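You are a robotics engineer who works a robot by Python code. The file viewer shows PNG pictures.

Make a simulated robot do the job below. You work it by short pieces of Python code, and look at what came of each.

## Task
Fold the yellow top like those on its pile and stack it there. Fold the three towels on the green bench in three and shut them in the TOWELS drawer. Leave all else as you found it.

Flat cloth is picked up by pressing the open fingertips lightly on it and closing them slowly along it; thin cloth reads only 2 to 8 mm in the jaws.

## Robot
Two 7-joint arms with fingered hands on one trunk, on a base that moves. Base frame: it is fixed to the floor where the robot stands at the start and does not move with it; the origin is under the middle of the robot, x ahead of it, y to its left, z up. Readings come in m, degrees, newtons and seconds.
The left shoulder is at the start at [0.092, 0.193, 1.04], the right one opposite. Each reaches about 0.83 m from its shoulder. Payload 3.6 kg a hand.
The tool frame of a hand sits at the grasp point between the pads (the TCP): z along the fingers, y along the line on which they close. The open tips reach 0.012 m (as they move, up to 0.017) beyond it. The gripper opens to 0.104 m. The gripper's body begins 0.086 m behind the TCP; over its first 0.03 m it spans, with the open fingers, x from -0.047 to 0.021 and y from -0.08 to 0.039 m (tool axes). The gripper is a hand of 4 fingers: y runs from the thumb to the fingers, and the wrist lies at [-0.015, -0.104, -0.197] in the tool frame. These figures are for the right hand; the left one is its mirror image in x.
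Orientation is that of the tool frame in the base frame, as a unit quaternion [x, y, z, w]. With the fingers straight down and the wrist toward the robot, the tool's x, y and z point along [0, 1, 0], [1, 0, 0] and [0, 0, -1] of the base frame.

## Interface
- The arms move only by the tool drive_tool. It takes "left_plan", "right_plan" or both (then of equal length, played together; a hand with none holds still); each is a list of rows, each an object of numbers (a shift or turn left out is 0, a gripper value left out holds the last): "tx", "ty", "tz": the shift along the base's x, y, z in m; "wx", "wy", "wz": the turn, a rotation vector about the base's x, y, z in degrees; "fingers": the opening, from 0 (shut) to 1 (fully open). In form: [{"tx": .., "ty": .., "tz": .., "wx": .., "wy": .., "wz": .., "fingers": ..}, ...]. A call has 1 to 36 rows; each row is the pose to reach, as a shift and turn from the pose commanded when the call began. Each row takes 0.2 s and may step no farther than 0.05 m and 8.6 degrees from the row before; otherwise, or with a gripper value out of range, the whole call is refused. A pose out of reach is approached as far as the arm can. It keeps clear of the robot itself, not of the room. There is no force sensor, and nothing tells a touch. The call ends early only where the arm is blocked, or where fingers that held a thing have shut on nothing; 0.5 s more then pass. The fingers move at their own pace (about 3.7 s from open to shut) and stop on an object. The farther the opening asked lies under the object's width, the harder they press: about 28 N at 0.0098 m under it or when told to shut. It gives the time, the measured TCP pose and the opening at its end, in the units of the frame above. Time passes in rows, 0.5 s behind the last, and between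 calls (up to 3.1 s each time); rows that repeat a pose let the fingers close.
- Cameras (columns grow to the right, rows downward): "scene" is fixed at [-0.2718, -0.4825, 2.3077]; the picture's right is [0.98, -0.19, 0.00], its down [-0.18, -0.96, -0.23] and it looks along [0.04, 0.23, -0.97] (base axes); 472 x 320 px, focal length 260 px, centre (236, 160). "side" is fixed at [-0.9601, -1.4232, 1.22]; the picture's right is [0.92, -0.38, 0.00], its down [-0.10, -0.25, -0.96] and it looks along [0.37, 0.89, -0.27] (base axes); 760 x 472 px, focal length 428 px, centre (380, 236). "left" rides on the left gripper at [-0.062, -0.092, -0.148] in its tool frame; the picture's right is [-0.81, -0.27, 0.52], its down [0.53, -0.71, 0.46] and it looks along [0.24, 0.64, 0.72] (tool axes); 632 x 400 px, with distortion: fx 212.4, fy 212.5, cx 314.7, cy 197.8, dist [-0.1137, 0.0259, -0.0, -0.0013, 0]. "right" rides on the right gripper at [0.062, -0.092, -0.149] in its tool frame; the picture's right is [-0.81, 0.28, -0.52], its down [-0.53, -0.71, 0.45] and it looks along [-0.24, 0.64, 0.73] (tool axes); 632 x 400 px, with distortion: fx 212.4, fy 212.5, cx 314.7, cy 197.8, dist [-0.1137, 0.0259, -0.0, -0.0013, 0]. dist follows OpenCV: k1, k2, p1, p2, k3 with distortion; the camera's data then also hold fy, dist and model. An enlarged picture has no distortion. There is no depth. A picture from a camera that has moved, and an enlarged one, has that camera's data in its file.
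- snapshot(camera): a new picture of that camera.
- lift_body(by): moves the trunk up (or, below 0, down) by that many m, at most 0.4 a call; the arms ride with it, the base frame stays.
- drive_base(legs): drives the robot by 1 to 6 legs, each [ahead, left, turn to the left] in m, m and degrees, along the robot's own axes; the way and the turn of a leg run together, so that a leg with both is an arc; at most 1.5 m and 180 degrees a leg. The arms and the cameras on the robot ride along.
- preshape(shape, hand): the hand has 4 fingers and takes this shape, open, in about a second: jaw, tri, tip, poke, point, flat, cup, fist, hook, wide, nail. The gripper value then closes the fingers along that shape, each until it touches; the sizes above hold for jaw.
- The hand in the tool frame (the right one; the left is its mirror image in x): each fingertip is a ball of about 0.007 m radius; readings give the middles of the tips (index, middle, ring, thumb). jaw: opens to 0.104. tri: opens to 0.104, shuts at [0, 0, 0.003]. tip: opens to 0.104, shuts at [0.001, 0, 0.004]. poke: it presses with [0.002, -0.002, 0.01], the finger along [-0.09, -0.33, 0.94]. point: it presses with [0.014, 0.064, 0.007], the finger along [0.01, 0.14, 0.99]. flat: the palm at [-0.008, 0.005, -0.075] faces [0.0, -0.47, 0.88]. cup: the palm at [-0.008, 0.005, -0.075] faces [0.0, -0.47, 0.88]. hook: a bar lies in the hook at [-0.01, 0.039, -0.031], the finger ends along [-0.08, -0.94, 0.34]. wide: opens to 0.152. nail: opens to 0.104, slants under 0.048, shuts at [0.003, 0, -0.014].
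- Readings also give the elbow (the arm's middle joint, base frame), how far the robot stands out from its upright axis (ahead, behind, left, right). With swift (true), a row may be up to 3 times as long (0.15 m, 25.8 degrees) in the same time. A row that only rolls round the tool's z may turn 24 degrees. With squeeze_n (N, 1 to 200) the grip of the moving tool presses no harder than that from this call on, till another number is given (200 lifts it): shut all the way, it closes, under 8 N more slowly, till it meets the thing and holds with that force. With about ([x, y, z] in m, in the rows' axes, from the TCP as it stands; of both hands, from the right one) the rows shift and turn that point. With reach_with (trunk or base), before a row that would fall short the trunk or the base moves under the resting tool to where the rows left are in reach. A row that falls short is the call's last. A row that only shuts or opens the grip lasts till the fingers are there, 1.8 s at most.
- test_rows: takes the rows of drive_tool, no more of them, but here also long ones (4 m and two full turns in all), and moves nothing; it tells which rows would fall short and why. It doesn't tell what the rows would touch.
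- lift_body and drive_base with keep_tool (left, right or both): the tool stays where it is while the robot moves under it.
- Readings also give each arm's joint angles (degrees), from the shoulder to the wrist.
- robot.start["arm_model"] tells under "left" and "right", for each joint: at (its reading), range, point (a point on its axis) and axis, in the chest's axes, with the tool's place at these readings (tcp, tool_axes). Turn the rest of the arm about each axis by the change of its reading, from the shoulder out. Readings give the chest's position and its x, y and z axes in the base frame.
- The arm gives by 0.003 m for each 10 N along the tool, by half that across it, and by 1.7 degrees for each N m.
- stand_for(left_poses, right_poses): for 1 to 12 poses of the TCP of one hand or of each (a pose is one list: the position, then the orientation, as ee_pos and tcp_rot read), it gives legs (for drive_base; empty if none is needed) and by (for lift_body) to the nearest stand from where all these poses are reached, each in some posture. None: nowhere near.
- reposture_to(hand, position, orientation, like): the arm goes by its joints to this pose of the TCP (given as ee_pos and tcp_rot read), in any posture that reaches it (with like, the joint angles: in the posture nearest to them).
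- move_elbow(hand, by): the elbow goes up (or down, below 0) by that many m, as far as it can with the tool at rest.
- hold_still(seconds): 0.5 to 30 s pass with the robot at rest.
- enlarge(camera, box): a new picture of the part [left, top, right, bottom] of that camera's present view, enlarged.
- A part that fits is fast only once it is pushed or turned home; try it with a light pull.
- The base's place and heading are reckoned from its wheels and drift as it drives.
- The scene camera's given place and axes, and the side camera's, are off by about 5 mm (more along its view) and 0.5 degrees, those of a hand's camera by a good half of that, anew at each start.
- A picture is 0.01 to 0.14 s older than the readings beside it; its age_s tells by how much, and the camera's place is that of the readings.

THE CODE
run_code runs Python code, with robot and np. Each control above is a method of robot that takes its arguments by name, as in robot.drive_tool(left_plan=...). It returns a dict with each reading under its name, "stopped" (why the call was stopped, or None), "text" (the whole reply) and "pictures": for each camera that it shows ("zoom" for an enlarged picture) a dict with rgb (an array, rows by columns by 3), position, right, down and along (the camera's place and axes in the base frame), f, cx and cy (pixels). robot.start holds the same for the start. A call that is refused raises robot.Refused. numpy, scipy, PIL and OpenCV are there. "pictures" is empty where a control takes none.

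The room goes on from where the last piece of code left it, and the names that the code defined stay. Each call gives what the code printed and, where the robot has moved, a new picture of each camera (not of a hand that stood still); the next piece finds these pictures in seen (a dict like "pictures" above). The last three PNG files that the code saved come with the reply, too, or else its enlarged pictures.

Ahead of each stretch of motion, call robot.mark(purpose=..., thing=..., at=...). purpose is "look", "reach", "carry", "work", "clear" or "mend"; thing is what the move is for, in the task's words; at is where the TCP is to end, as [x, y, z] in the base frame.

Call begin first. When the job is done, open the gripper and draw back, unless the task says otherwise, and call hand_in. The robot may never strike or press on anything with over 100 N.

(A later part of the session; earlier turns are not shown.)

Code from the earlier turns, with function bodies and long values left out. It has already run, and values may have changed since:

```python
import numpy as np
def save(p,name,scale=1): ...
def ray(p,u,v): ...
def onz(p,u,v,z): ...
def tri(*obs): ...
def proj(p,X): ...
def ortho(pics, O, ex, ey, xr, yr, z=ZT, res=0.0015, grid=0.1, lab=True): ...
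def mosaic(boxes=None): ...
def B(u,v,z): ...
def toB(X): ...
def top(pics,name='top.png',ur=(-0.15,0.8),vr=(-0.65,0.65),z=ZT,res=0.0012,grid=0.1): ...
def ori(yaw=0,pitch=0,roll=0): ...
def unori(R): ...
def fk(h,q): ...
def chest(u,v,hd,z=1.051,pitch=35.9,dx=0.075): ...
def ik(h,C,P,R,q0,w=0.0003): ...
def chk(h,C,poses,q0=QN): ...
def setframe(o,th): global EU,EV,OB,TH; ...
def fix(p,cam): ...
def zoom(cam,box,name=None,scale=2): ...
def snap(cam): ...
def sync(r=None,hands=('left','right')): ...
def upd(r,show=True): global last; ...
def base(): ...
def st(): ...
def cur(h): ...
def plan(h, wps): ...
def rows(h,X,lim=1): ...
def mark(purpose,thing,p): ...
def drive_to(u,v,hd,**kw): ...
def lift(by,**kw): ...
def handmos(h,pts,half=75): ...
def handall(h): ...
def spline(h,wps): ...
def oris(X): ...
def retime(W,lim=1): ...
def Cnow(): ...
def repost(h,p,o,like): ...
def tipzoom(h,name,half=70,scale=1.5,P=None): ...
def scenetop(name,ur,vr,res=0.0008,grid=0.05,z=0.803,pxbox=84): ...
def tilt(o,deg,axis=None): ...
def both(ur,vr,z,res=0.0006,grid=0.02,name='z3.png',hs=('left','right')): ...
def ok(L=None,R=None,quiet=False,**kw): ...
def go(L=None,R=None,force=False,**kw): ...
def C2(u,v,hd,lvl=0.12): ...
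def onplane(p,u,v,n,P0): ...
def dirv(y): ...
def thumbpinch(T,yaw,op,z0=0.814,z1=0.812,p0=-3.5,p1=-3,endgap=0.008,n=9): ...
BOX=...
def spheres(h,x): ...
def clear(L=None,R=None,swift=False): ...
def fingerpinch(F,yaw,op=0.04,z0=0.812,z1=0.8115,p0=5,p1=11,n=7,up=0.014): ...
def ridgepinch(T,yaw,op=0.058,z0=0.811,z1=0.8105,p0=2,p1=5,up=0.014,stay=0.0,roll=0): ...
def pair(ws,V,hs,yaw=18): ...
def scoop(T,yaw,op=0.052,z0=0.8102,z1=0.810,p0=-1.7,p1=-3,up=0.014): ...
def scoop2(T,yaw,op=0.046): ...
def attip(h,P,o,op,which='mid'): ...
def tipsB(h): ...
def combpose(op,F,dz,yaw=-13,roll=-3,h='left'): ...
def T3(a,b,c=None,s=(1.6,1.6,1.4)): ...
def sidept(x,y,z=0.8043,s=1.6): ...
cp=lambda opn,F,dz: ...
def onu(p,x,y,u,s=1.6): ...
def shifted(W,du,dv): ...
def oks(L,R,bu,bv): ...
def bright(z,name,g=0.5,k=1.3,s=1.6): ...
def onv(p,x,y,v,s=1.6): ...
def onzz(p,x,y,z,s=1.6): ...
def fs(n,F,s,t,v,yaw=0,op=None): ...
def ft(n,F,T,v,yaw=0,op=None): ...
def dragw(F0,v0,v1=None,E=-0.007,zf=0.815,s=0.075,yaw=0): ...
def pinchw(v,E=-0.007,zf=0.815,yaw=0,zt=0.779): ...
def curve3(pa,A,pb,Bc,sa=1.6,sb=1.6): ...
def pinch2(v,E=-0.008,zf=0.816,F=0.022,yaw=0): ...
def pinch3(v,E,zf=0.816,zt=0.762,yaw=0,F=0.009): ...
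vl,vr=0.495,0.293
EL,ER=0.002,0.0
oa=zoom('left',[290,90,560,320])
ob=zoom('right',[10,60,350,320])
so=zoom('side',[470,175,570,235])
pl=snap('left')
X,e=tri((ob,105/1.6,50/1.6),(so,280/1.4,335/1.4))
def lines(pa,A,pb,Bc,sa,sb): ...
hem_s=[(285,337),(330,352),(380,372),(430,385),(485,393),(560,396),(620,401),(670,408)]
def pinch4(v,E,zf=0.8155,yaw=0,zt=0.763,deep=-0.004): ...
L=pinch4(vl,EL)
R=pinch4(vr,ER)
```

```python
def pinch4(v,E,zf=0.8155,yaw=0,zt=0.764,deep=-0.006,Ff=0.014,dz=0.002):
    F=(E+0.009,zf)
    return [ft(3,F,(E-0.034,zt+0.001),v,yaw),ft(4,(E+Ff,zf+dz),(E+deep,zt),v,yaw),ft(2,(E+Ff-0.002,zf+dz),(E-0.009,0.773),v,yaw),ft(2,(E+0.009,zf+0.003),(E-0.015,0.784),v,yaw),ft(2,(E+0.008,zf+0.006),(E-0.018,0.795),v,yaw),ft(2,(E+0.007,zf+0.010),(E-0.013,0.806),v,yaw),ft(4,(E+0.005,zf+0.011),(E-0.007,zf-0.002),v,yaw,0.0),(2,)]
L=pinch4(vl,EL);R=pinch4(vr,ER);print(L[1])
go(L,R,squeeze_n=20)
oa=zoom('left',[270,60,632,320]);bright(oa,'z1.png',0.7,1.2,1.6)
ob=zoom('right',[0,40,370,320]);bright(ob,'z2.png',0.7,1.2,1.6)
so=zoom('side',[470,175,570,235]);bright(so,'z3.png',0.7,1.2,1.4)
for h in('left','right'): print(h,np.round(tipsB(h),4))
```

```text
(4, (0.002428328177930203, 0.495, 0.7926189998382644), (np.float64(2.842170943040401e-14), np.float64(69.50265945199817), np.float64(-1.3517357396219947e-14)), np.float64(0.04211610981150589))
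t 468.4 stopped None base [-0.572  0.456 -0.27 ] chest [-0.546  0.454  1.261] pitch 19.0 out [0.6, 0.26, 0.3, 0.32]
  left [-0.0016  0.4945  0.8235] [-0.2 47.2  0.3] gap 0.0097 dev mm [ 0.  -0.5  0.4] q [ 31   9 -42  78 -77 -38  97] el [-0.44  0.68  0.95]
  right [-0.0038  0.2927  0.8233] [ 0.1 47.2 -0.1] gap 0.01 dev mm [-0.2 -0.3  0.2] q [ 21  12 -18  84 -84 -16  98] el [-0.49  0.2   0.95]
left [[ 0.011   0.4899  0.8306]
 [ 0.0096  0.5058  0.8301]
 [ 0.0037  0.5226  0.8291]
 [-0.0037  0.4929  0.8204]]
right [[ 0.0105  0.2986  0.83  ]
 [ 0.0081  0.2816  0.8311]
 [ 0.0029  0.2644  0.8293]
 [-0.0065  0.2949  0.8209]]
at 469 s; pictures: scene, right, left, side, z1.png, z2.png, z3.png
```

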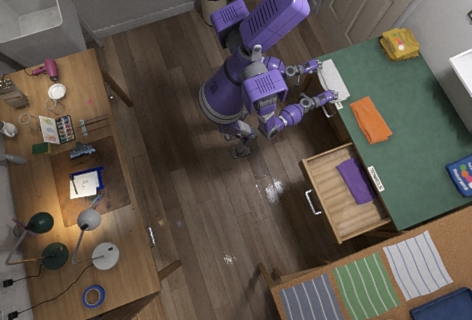

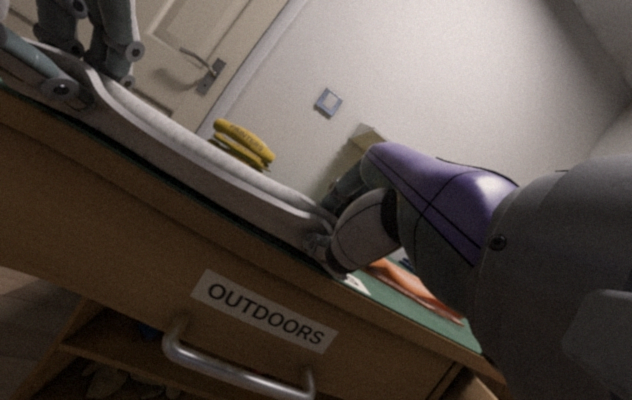

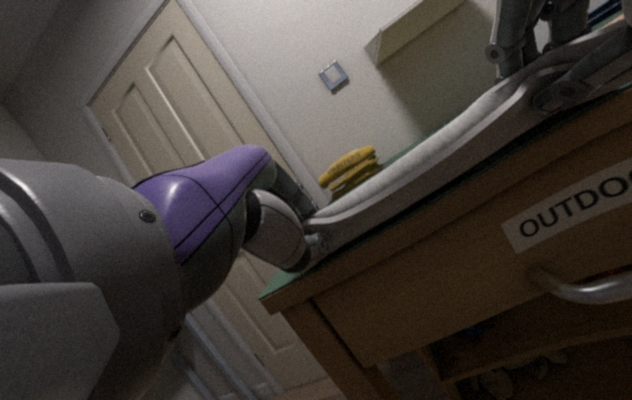

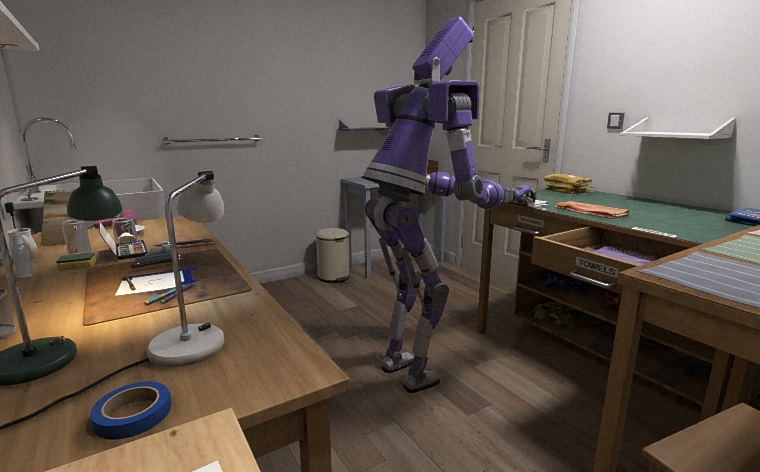

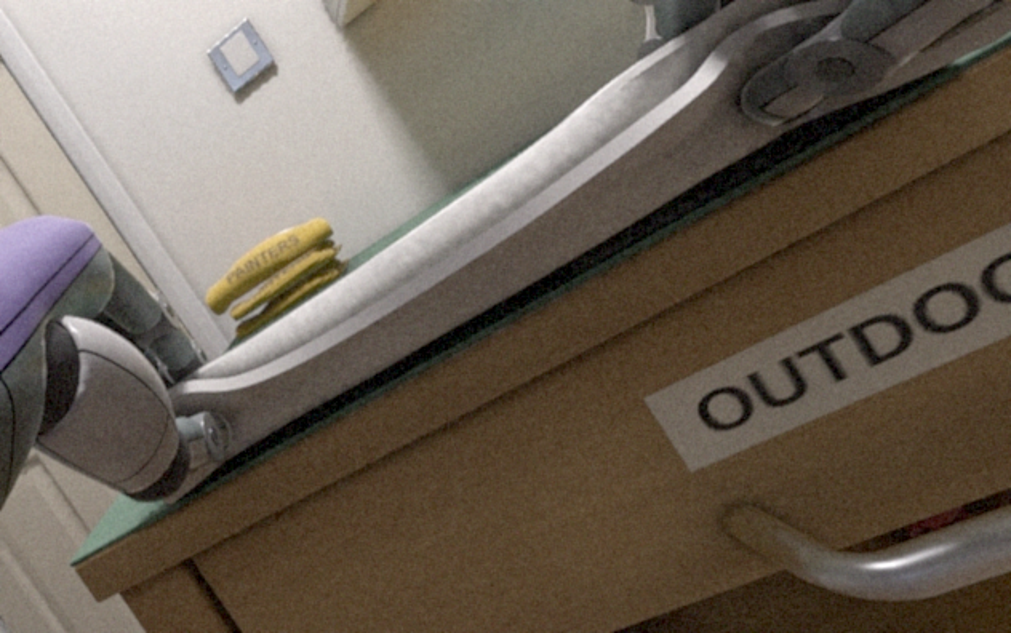

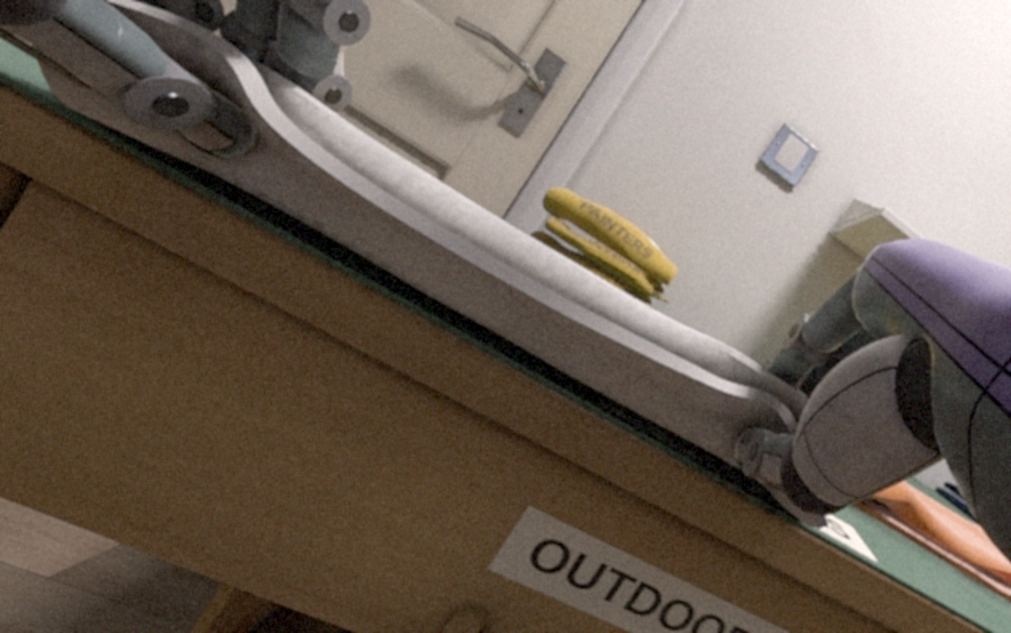

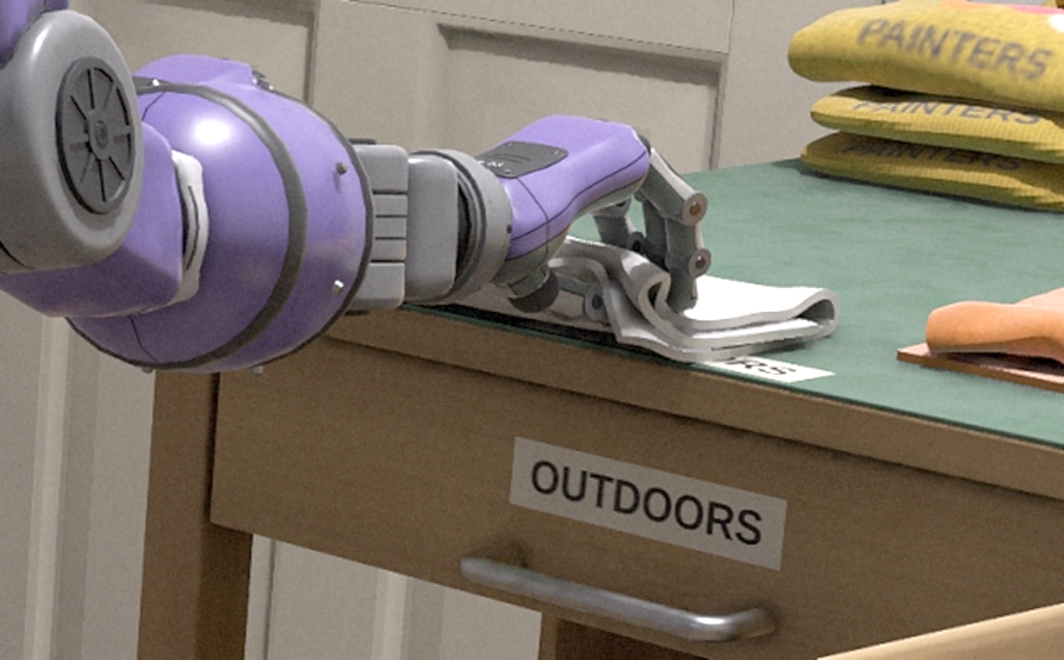

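```python
V=0.394;hs=0.1025
L,R=pair([(3,-0.012,0.872,42),(3,-0.055,0.915,34),(4,-0.13,0.912,26)],V,hs,0)
ok(L,R);clear(L,R)
mark('carry','white towel',(-0.22,-0.347,0.71))
go(L,R)
so=zoom('side',[440,160,560,240]);bright(so,'z3.png',0.7,1.2,1.4)
oa=zoom('left',[270,60,632,380]);bright(oa,'z1.png',0.7,1.2,1.6)
ob=zoom('right',[0,40,370,380]);bright(ob,'z2.png',0.7,1.2,1.6)
```

```text
10 rows: every row is in reach
clearance {'hands': (0.025, 0)}
t 471.1 stopped None base [-0.572  0.456 -0.27 ] chest [-0.546  0.454  1.261] pitch 19.0 out [0.48, 0.26, 0.33, 0.45]
  left [-0.1303  0.4957  0.9119] [ 0.1 26.1  0.2] gap 0.0081 dev mm [-0.3 -0.8 -0.1] q [ 21  16 -43 125 -32 -70  48] el [-0.49  0.71  0.95]
  right [-0.1299  0.2915  0.9123] [ 0.  26.1  0.3] gap 0.0086 dev mm [ 0.1 -0.   0.3] q [ 16  39 -31 131 -17 -61  55] el [-0.52  0.08  1.  ]
at 473 s; pictures: scene, right, left, side, z3.png, z1.png, z2.png
```

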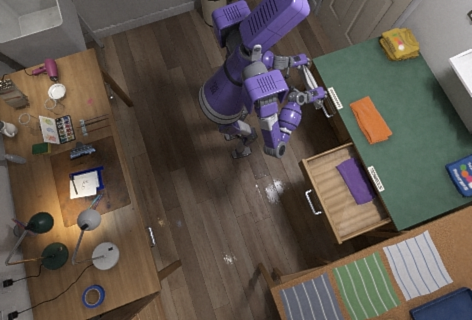

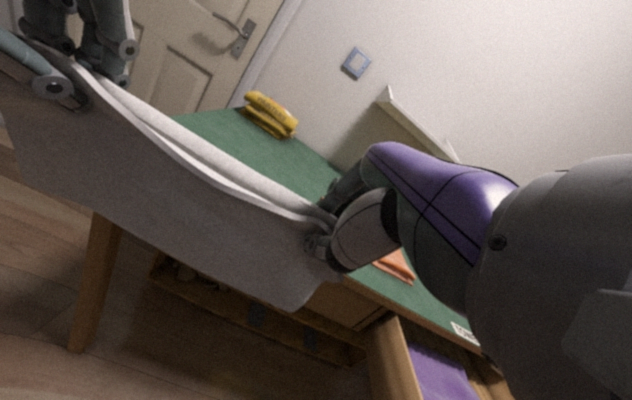

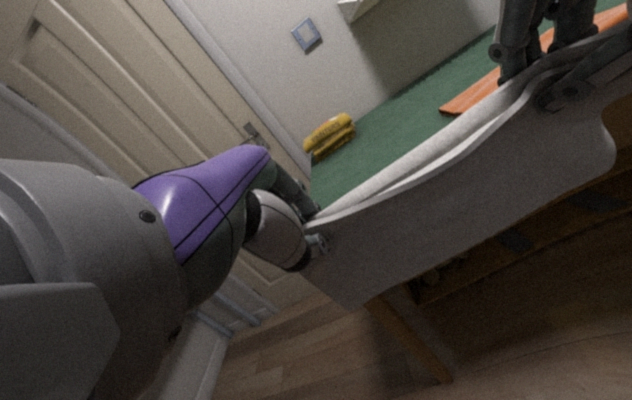

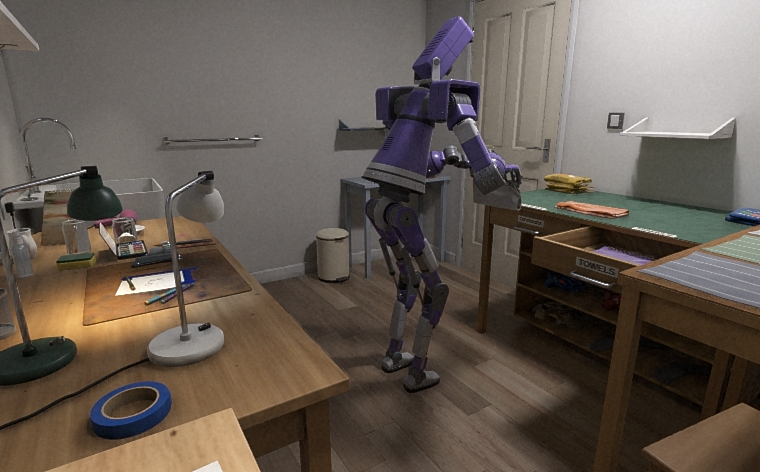

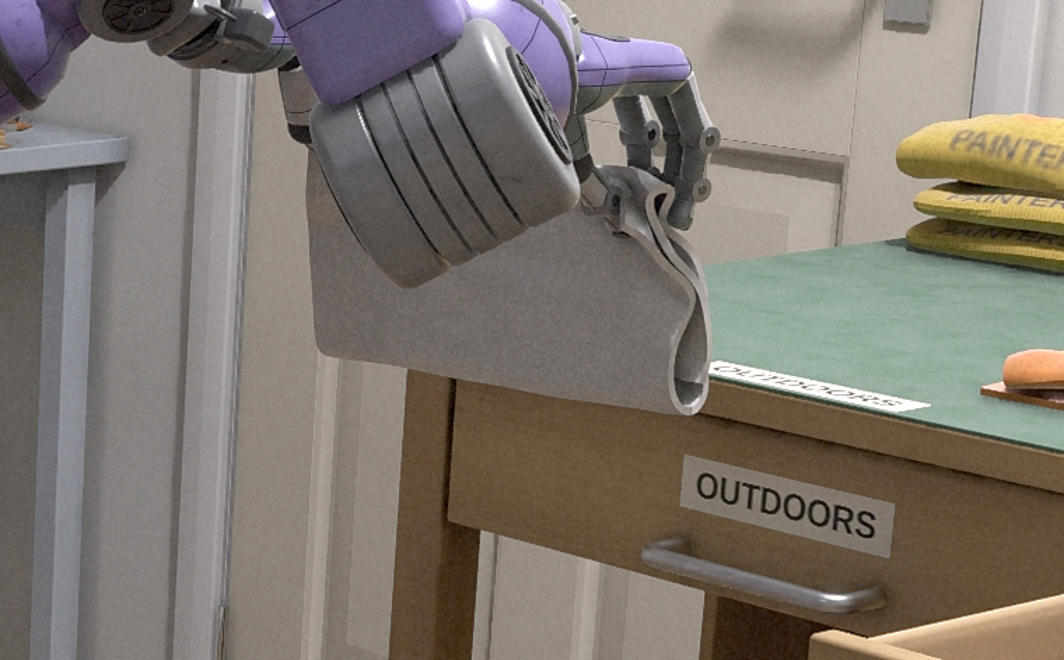

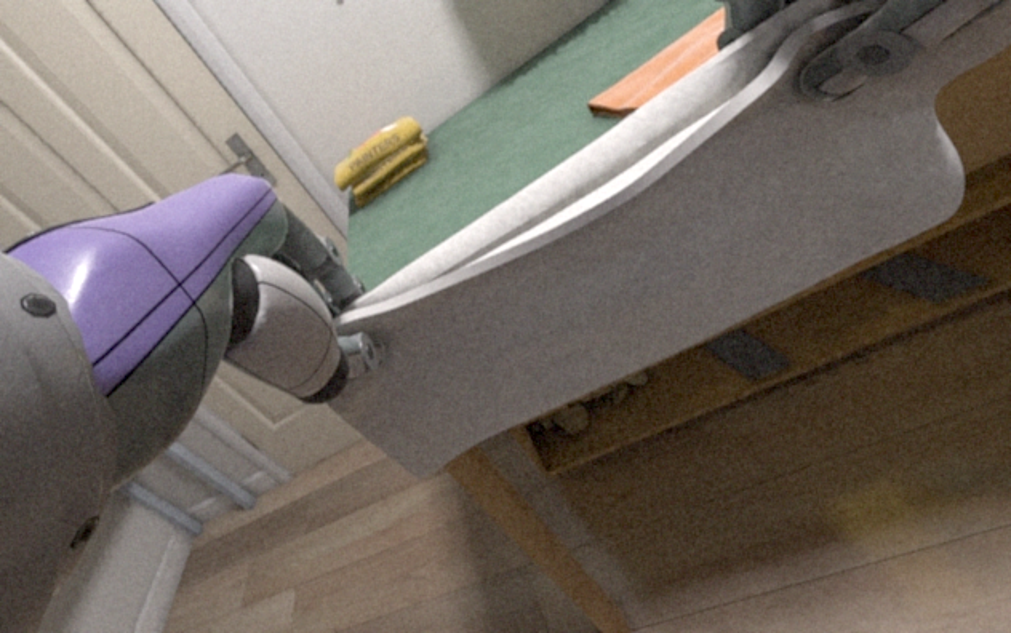

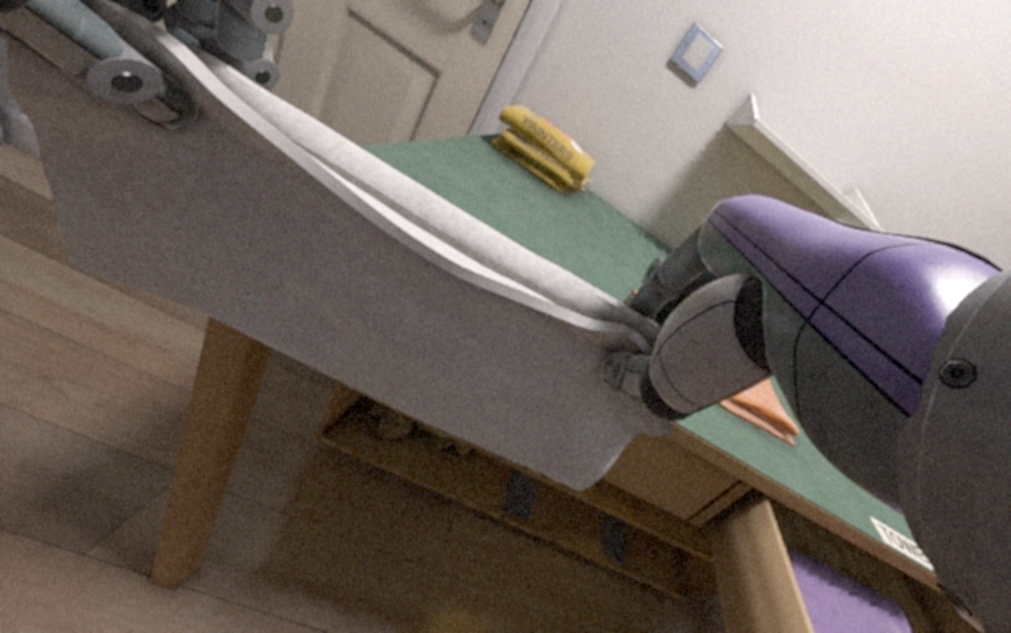

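```python
T3((955,210),(586,488),(688,412),(1.6,1.6,1.4));T3((428,476),(72,262),(322,354),(1.6,1.6,1.4))
Vd=-0.247
lay=[(4,-0.148,0.80,18),(2,-0.162,0.768,14),(3,-0.205,0.730,8),(3,-0.236,0.708,2)]
rel=[(5,-0.240,0.708,-4,0.024),(4,-0.258,0.718,-14,0.036),(3,-0.25,0.77,-12,0.036),(3,-0.2,0.86,0,0.04)]
L,R=pair(lay+rel,Vd,hs,0)
good=oks(L,R,-0.572,-0.185)
X=retime({'left':pair([(1,-0.13,0.912,26)],Vd,hs,0)[0]+L})['left']
for x in X[-27:]:
    d=min(np.linalg.norm([max(lo-a,0,a-hi) for a,(lo,hi) in zip(c,BOX['dfront'])])-r for c,r in spheres('left',x));print(np.round(x[[0,2,4]],3),round(d,3),end=' | ')
```

```text
hands [-0.1197  0.244   0.8042] [0.0003, 0.0003] all [-0.1227  0.2468  0.8071] [0.0009, 0.0009, 0.0012]
hands [-0.1407  0.5143  0.8202] [0.0, 0.0] all [-0.1217  0.5308  0.7931] [0.0047, 0.0056, 0.0025]
stand -0.572 -0.185: 27 rows: every row is in reach
[-0.133  0.886 24.363] 0.166 | [-0.138  0.851 21.984] 0.138 | [-0.144  0.816 19.407] 0.113 | [-0.15   0.793 17.275] 0.098 | [-0.157  0.777 15.307] 0.086 | [-0.165  0.763 13.338] 0.074 | [-0.179  0.75  11.37 ] 0.059 | [-0.195  0.737  9.401] 0.042 | [-0.209  0.727  7.422] 0.029 | [-0.222  0.718  5.32 ] 0.017 | [-0.232  0.71   3.299] 0.008 | [-0.236  0.708  1.65 ] 0.006 | [-0.237  0.708  0.404] 0.006 | [-0.238  0.708 -0.634] 0.007 | [-0.238  0.708 -1.639] 0.007 | [-0.239  0.708 -2.791] 0.008 | [-0.24   0.708 -4.284] 0.008 | [-0.244  0.709 -6.937] 0.007 | [ -0.251   0.711 -10.239] 0.005 | [ -0.256   0.714 -12.989] 0.004 | [ -0.258   0.718 -13.997] 0.005 | [ -0.257   0.73  -13.694] 0.013 | [ -0.254   0.749 -12.97 ] 0.029 | [ -0.25    0.771 -11.943] 0.049 | [-0.24   0.796 -9.531] 0.073 | [-0.222  0.826 -5.298] 0.104 | [-0.2   0.86 -0.  ] 0.138 |
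at 473 s; pictures: scene, side
```

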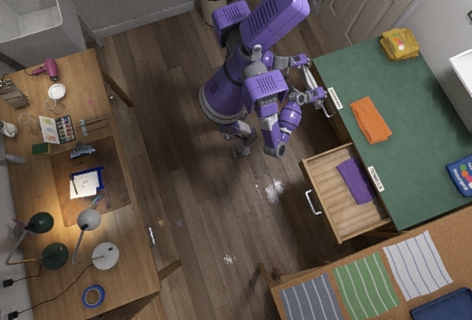

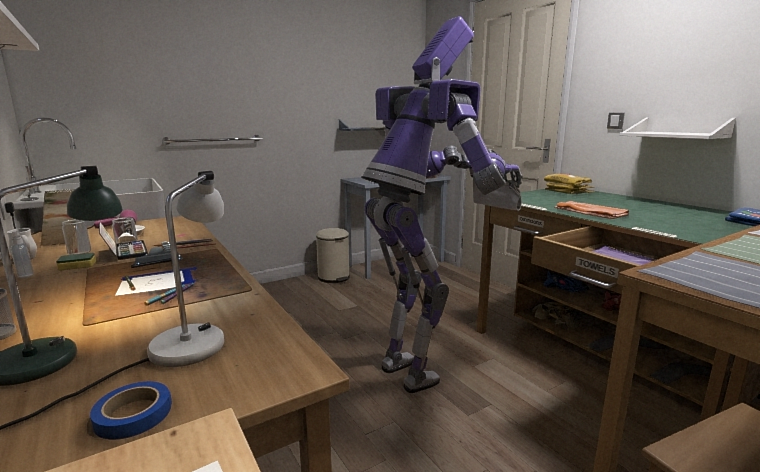

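```python
drive_to(-0.572,-0.18,0)
pl=snap('left');pr=snap('right');save(pl,'z1.png',2);save(pr,'z2.png',2)
so=zoom('side',[520,200,680,300],'z3.png',1.6)
```

```text
t 478.9 stopped None base [-0.572 -0.181 -0.47 ] chest [-0.547 -0.186  1.261] pitch 19.0 out [0.48, 0.26, 0.33, 0.45]
  left [-0.1315 -0.1464  0.912 ] [-0.1 26.1  0.1] gap 0.0067 dev mm [0. 0. 0.] q [ 21  16 -43 125 -32 -70  48] el [-0.49  0.07  0.95]
  right [-0.1327 -0.3511  0.9116] [-0.3 26.1  0.3] gap 0.0084 dev mm [0. 0. 0.] q [ 16  39 -31 131 -17 -61  55] el [-0.52 -0.56  1.  ]
at 479 s; pictures: scene, right, left, side, z1.png, z2.png, z3.png
```

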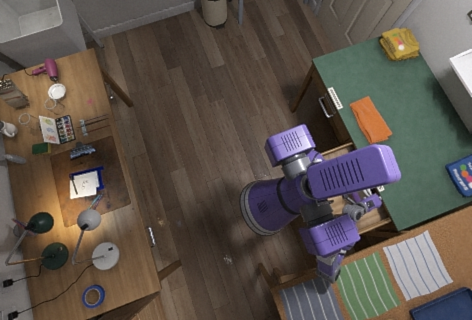

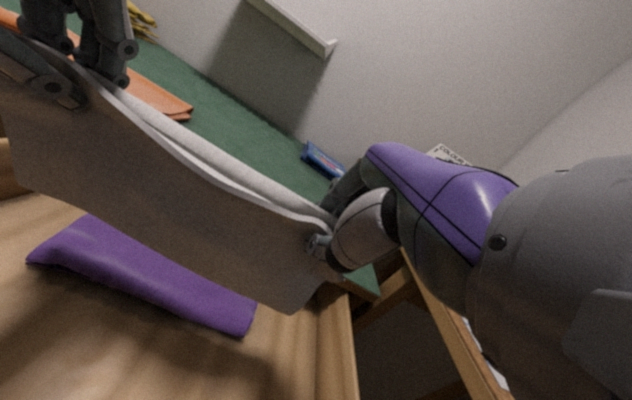

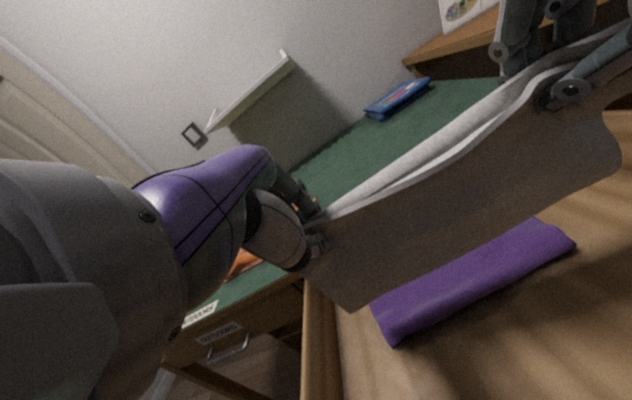

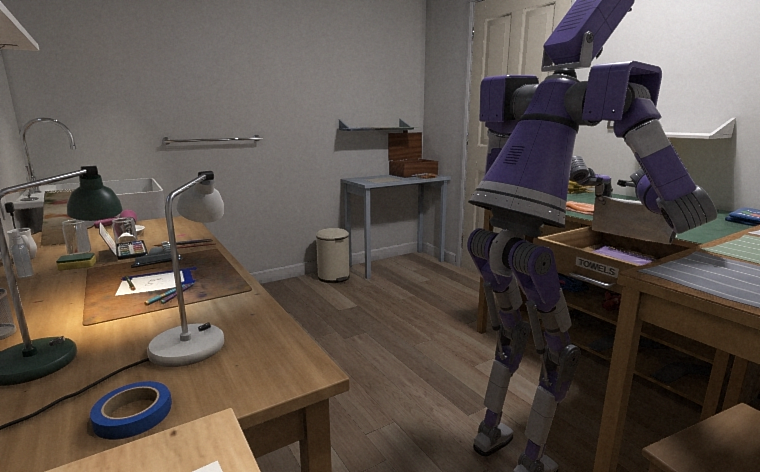

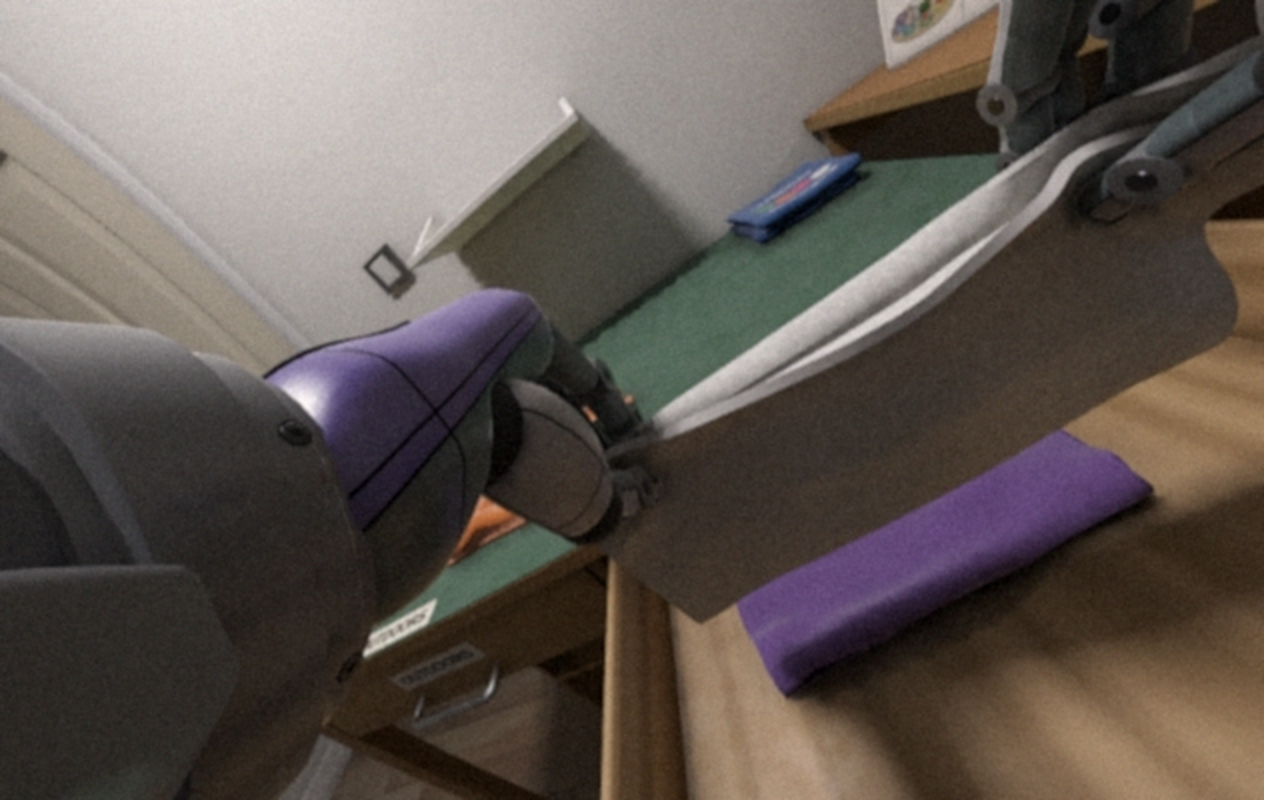

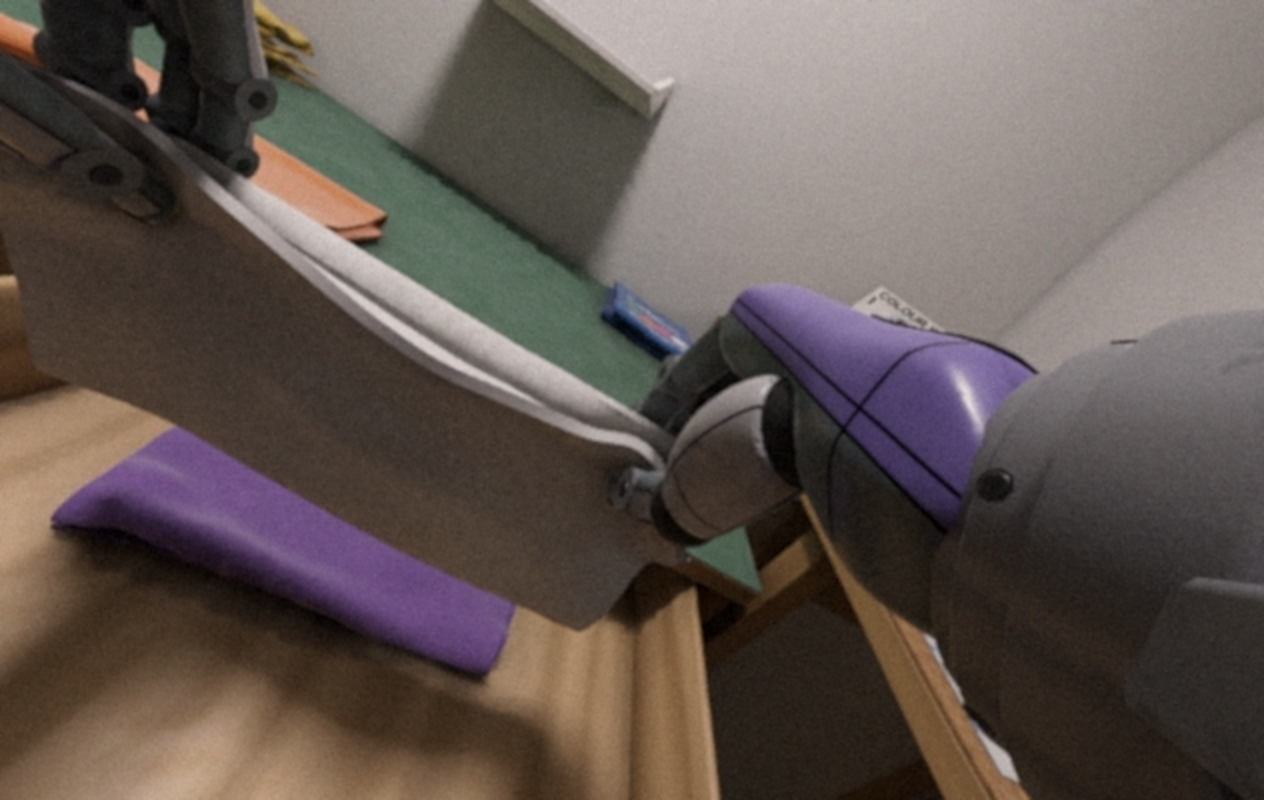

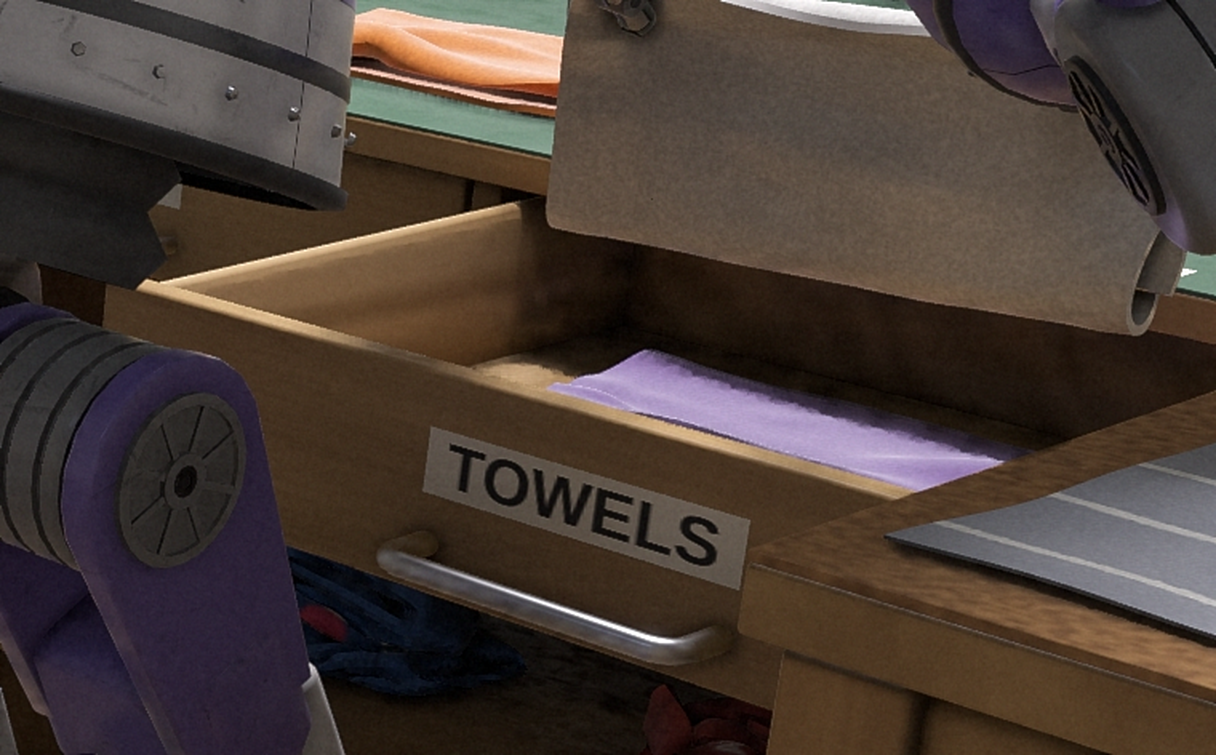

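```python
oa,ob=pl,pr
T3((787,693),(52,524),None,(2,2,1.6));T3((1153,490),(486,674),None,(2,2,1.6))
print('bench corner',onzz(pr,760,592,0.801,2),'edge',onzz(pl,440,622,0.801,2),onzz(pl,580,546,0.801,2))
print('label TL side',onv(so,431,427,-0.1958),'BL',onv(so,424,492,-0.1955),onzz(so,431,427,0.7462))
```

```text
hands [-0.1323 -0.1202  0.6977] [0.0021, 0.0021] 
hands [-0.1066 -0.3832  0.6844] [0.0015, 0.0015] 
bench corner [-0.0164 -0.5785  0.801 ] edge [-0.0082  0.1734  0.801 ] [-0.0081 -0.0122  0.801 ]
label TL side [-0.3381 -0.1958  0.7463] BL [-0.3364 -0.1955  0.7141] [-0.3378 -0.1956  0.7462]
at 479 s; pictures: none, as the robot has not moved
```

```python
BOX['dfront']=((-0.340,-0.313),(-0.532,-0.008),(0.665,0.772))
V=-0.249
lay=[(4,-0.152,0.80,19),(2,-0.177,0.768,14),(3,-0.217,0.732,8),(3,-0.239,0.708,1)]
L,R=pair(lay,V,hs,0)
ok(L,R);clear(L,R)
go(L,R)
oa=zoom('left',[250,60,632,400]);bright(oa,'z1.png',0.7,1.2,1.6)
ob=zoom('right',[0,60,382,400]);bright(ob,'z2.png',0.7,1.2,1.6)
so=zoom('side',[540,200,680,290],'z3.png',1.6)
```

```text
12 rows: every row is in reach
clearance {('left', 'dfront'): (0.008, 11), ('right', 'dfront'): (0.008, 11), 'hands': (0.027, 11)}
t 482.7 stopped None base [-0.572 -0.181 -0.47 ] chest [-0.547 -0.185  1.261] pitch 19.0 out [0.39, 0.26, 0.33, 0.44]
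  left [-0.2386 -0.1463  0.7084] [-0.3  1.3 -0.1] gap 0.0057 dev mm [0.4 0.2 0.4] q [ 12  16 -45 104 -24 -62  55] el [-0.54  0.08  0.95]
  right [-0.2393 -0.3504  0.7086] [-0.   1.2 -0.3] gap 0.0067 dev mm [-0.3  1.1  0.6] q [  8  36 -38 109 -12 -53  56] el [-0.56 -0.54  0.99]
at 483 s; pictures: scene, right, left, side, z1.png, z2.png, z3.png
```

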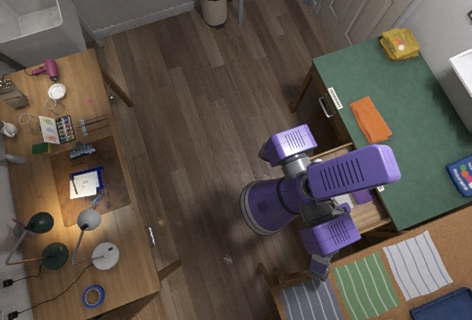

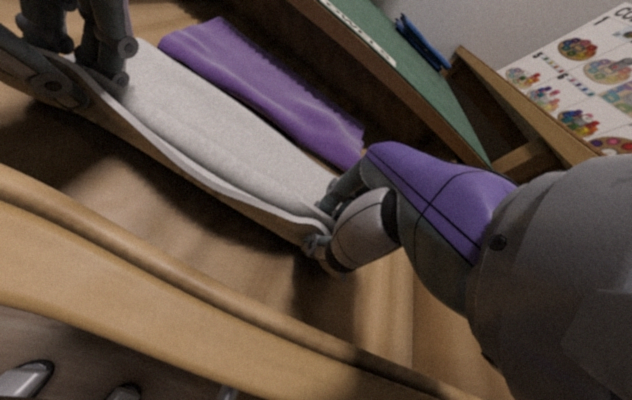

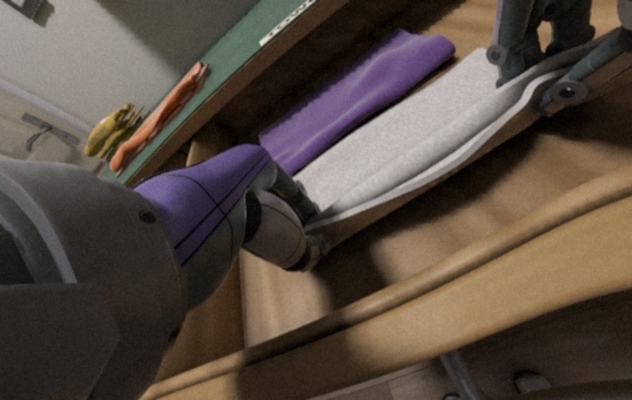

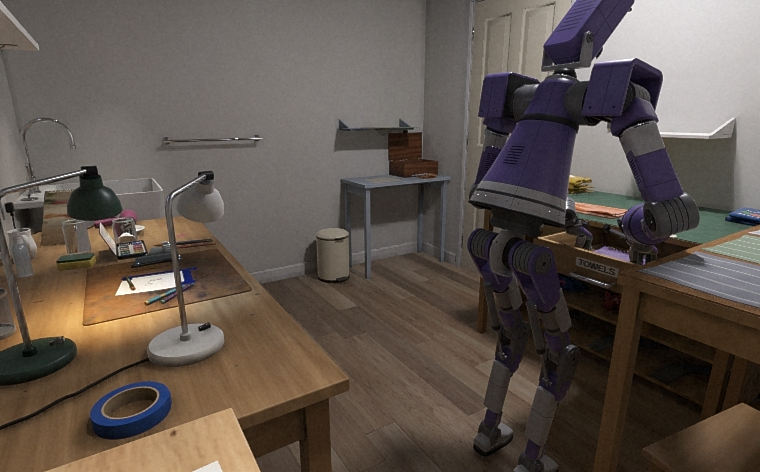

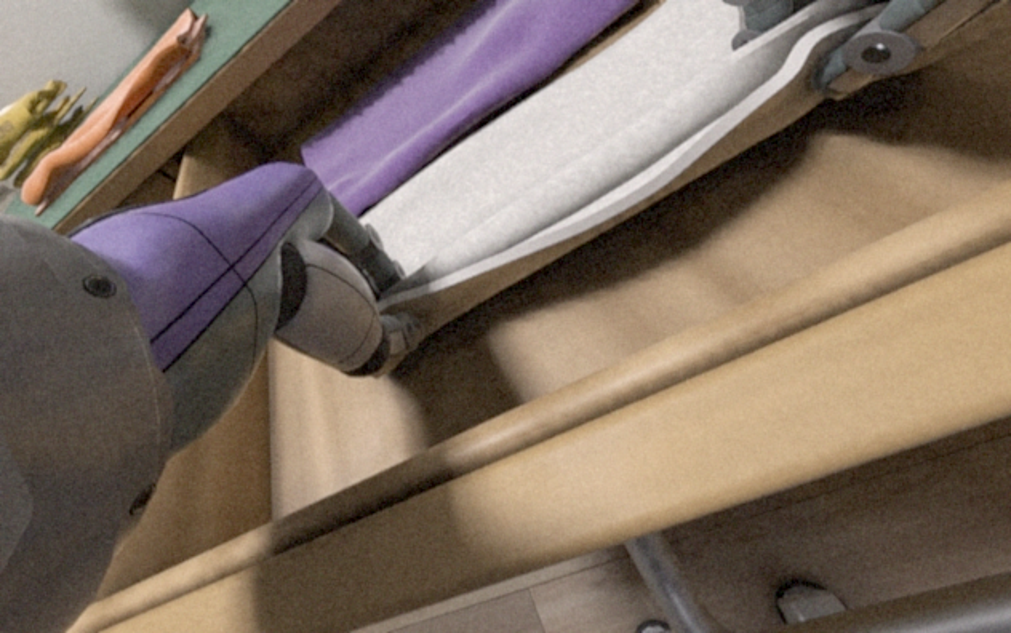

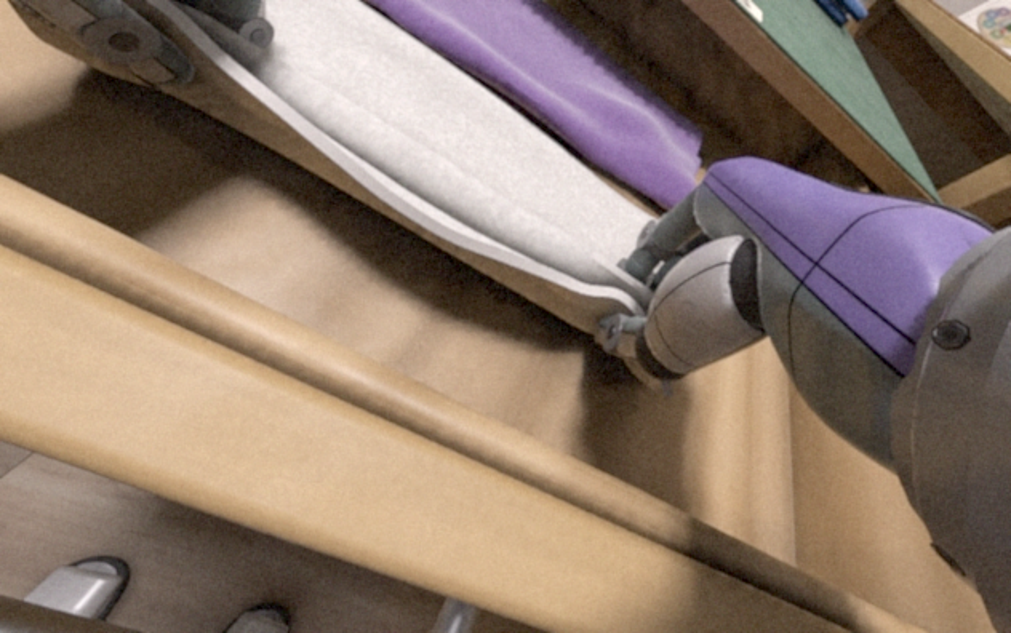

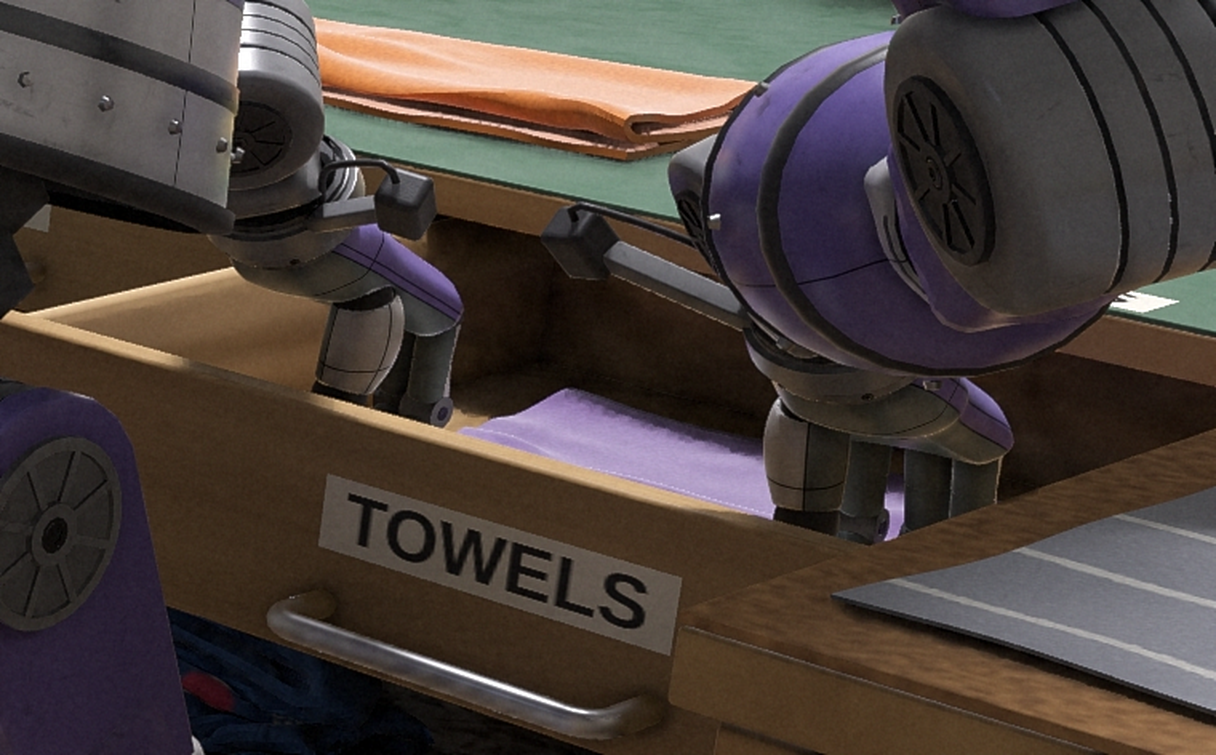

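```python
print('inner',onzz(oa,300,510,0.765),onzz(oa,800,278,0.765),onzz(ob,200,280,0.765),onzz(ob,700,522,0.765),'outer',onzz(oa,620,545,0.772),onzz(ob,300,562,0.772))
rel=[(4,-0.244,0.708,-4,0.021),(4,-0.265,0.714,-16,0.027),(2,-0.266,0.74,-18,0.028),(3,-0.255,0.795,-10,0.03)]
L,R=pair(rel,V,hs,0)
ok(L,R);clear(L,R)
```

```text
inner [-0.3127 -0.1233  0.765 ] [-0.3144 -0.2505  0.765 ] [-0.3155 -0.2442  0.765 ] [-0.3172 -0.367   0.765 ] outer [-0.3399 -0.1974  0.772 ] [-0.3446 -0.287   0.772 ]
13 rows: every row is in reach
clearance {('left', 'dfront'): (0.003, 6), ('left', 'dfloor'): (0.048, 6), ('right', 'dfront'): (0.003, 6), ('right', 'dfloor'): (0.048, 6), 'hands': (0.027, 12)}
at 483 s; pictures: scene, side
```

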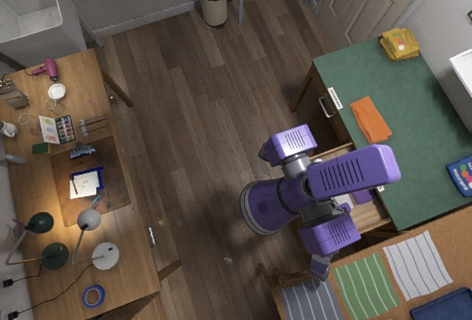

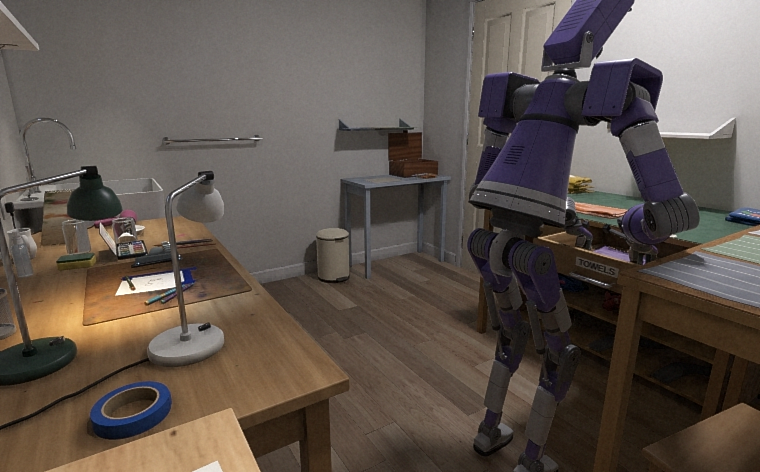

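```python
mark('clear','white towel',R[-1][1])
go(L,R)
P=both((-0.34,0.02),(-0.44,-0.04),0.692,0.0006,name='z3.png')
```

```text
t 485.8 stopped None base [-0.572 -0.181 -0.47 ] chest [-0.547 -0.185  1.261] pitch 18.9 out [0.38, 0.26, 0.33, 0.47]
  left [-0.2554 -0.1451  0.7953] [  0.  -10.    0.1] gap 0.03 dev mm [-0.4  1.4  0.3] q [ 16  16 -43 121  -9 -89  45] el [-0.52  0.08  0.95]
  right [-0.256  -0.3505  0.7964] [ -0.1 -10.1   0. ] gap 0.0297 dev mm [-1.   1.   1.4] q [ 15  42 -37 127  10 -77  51] el [-0.52 -0.58  1.01]
at 486 s; pictures: scene, right, left, side, z3.png
```

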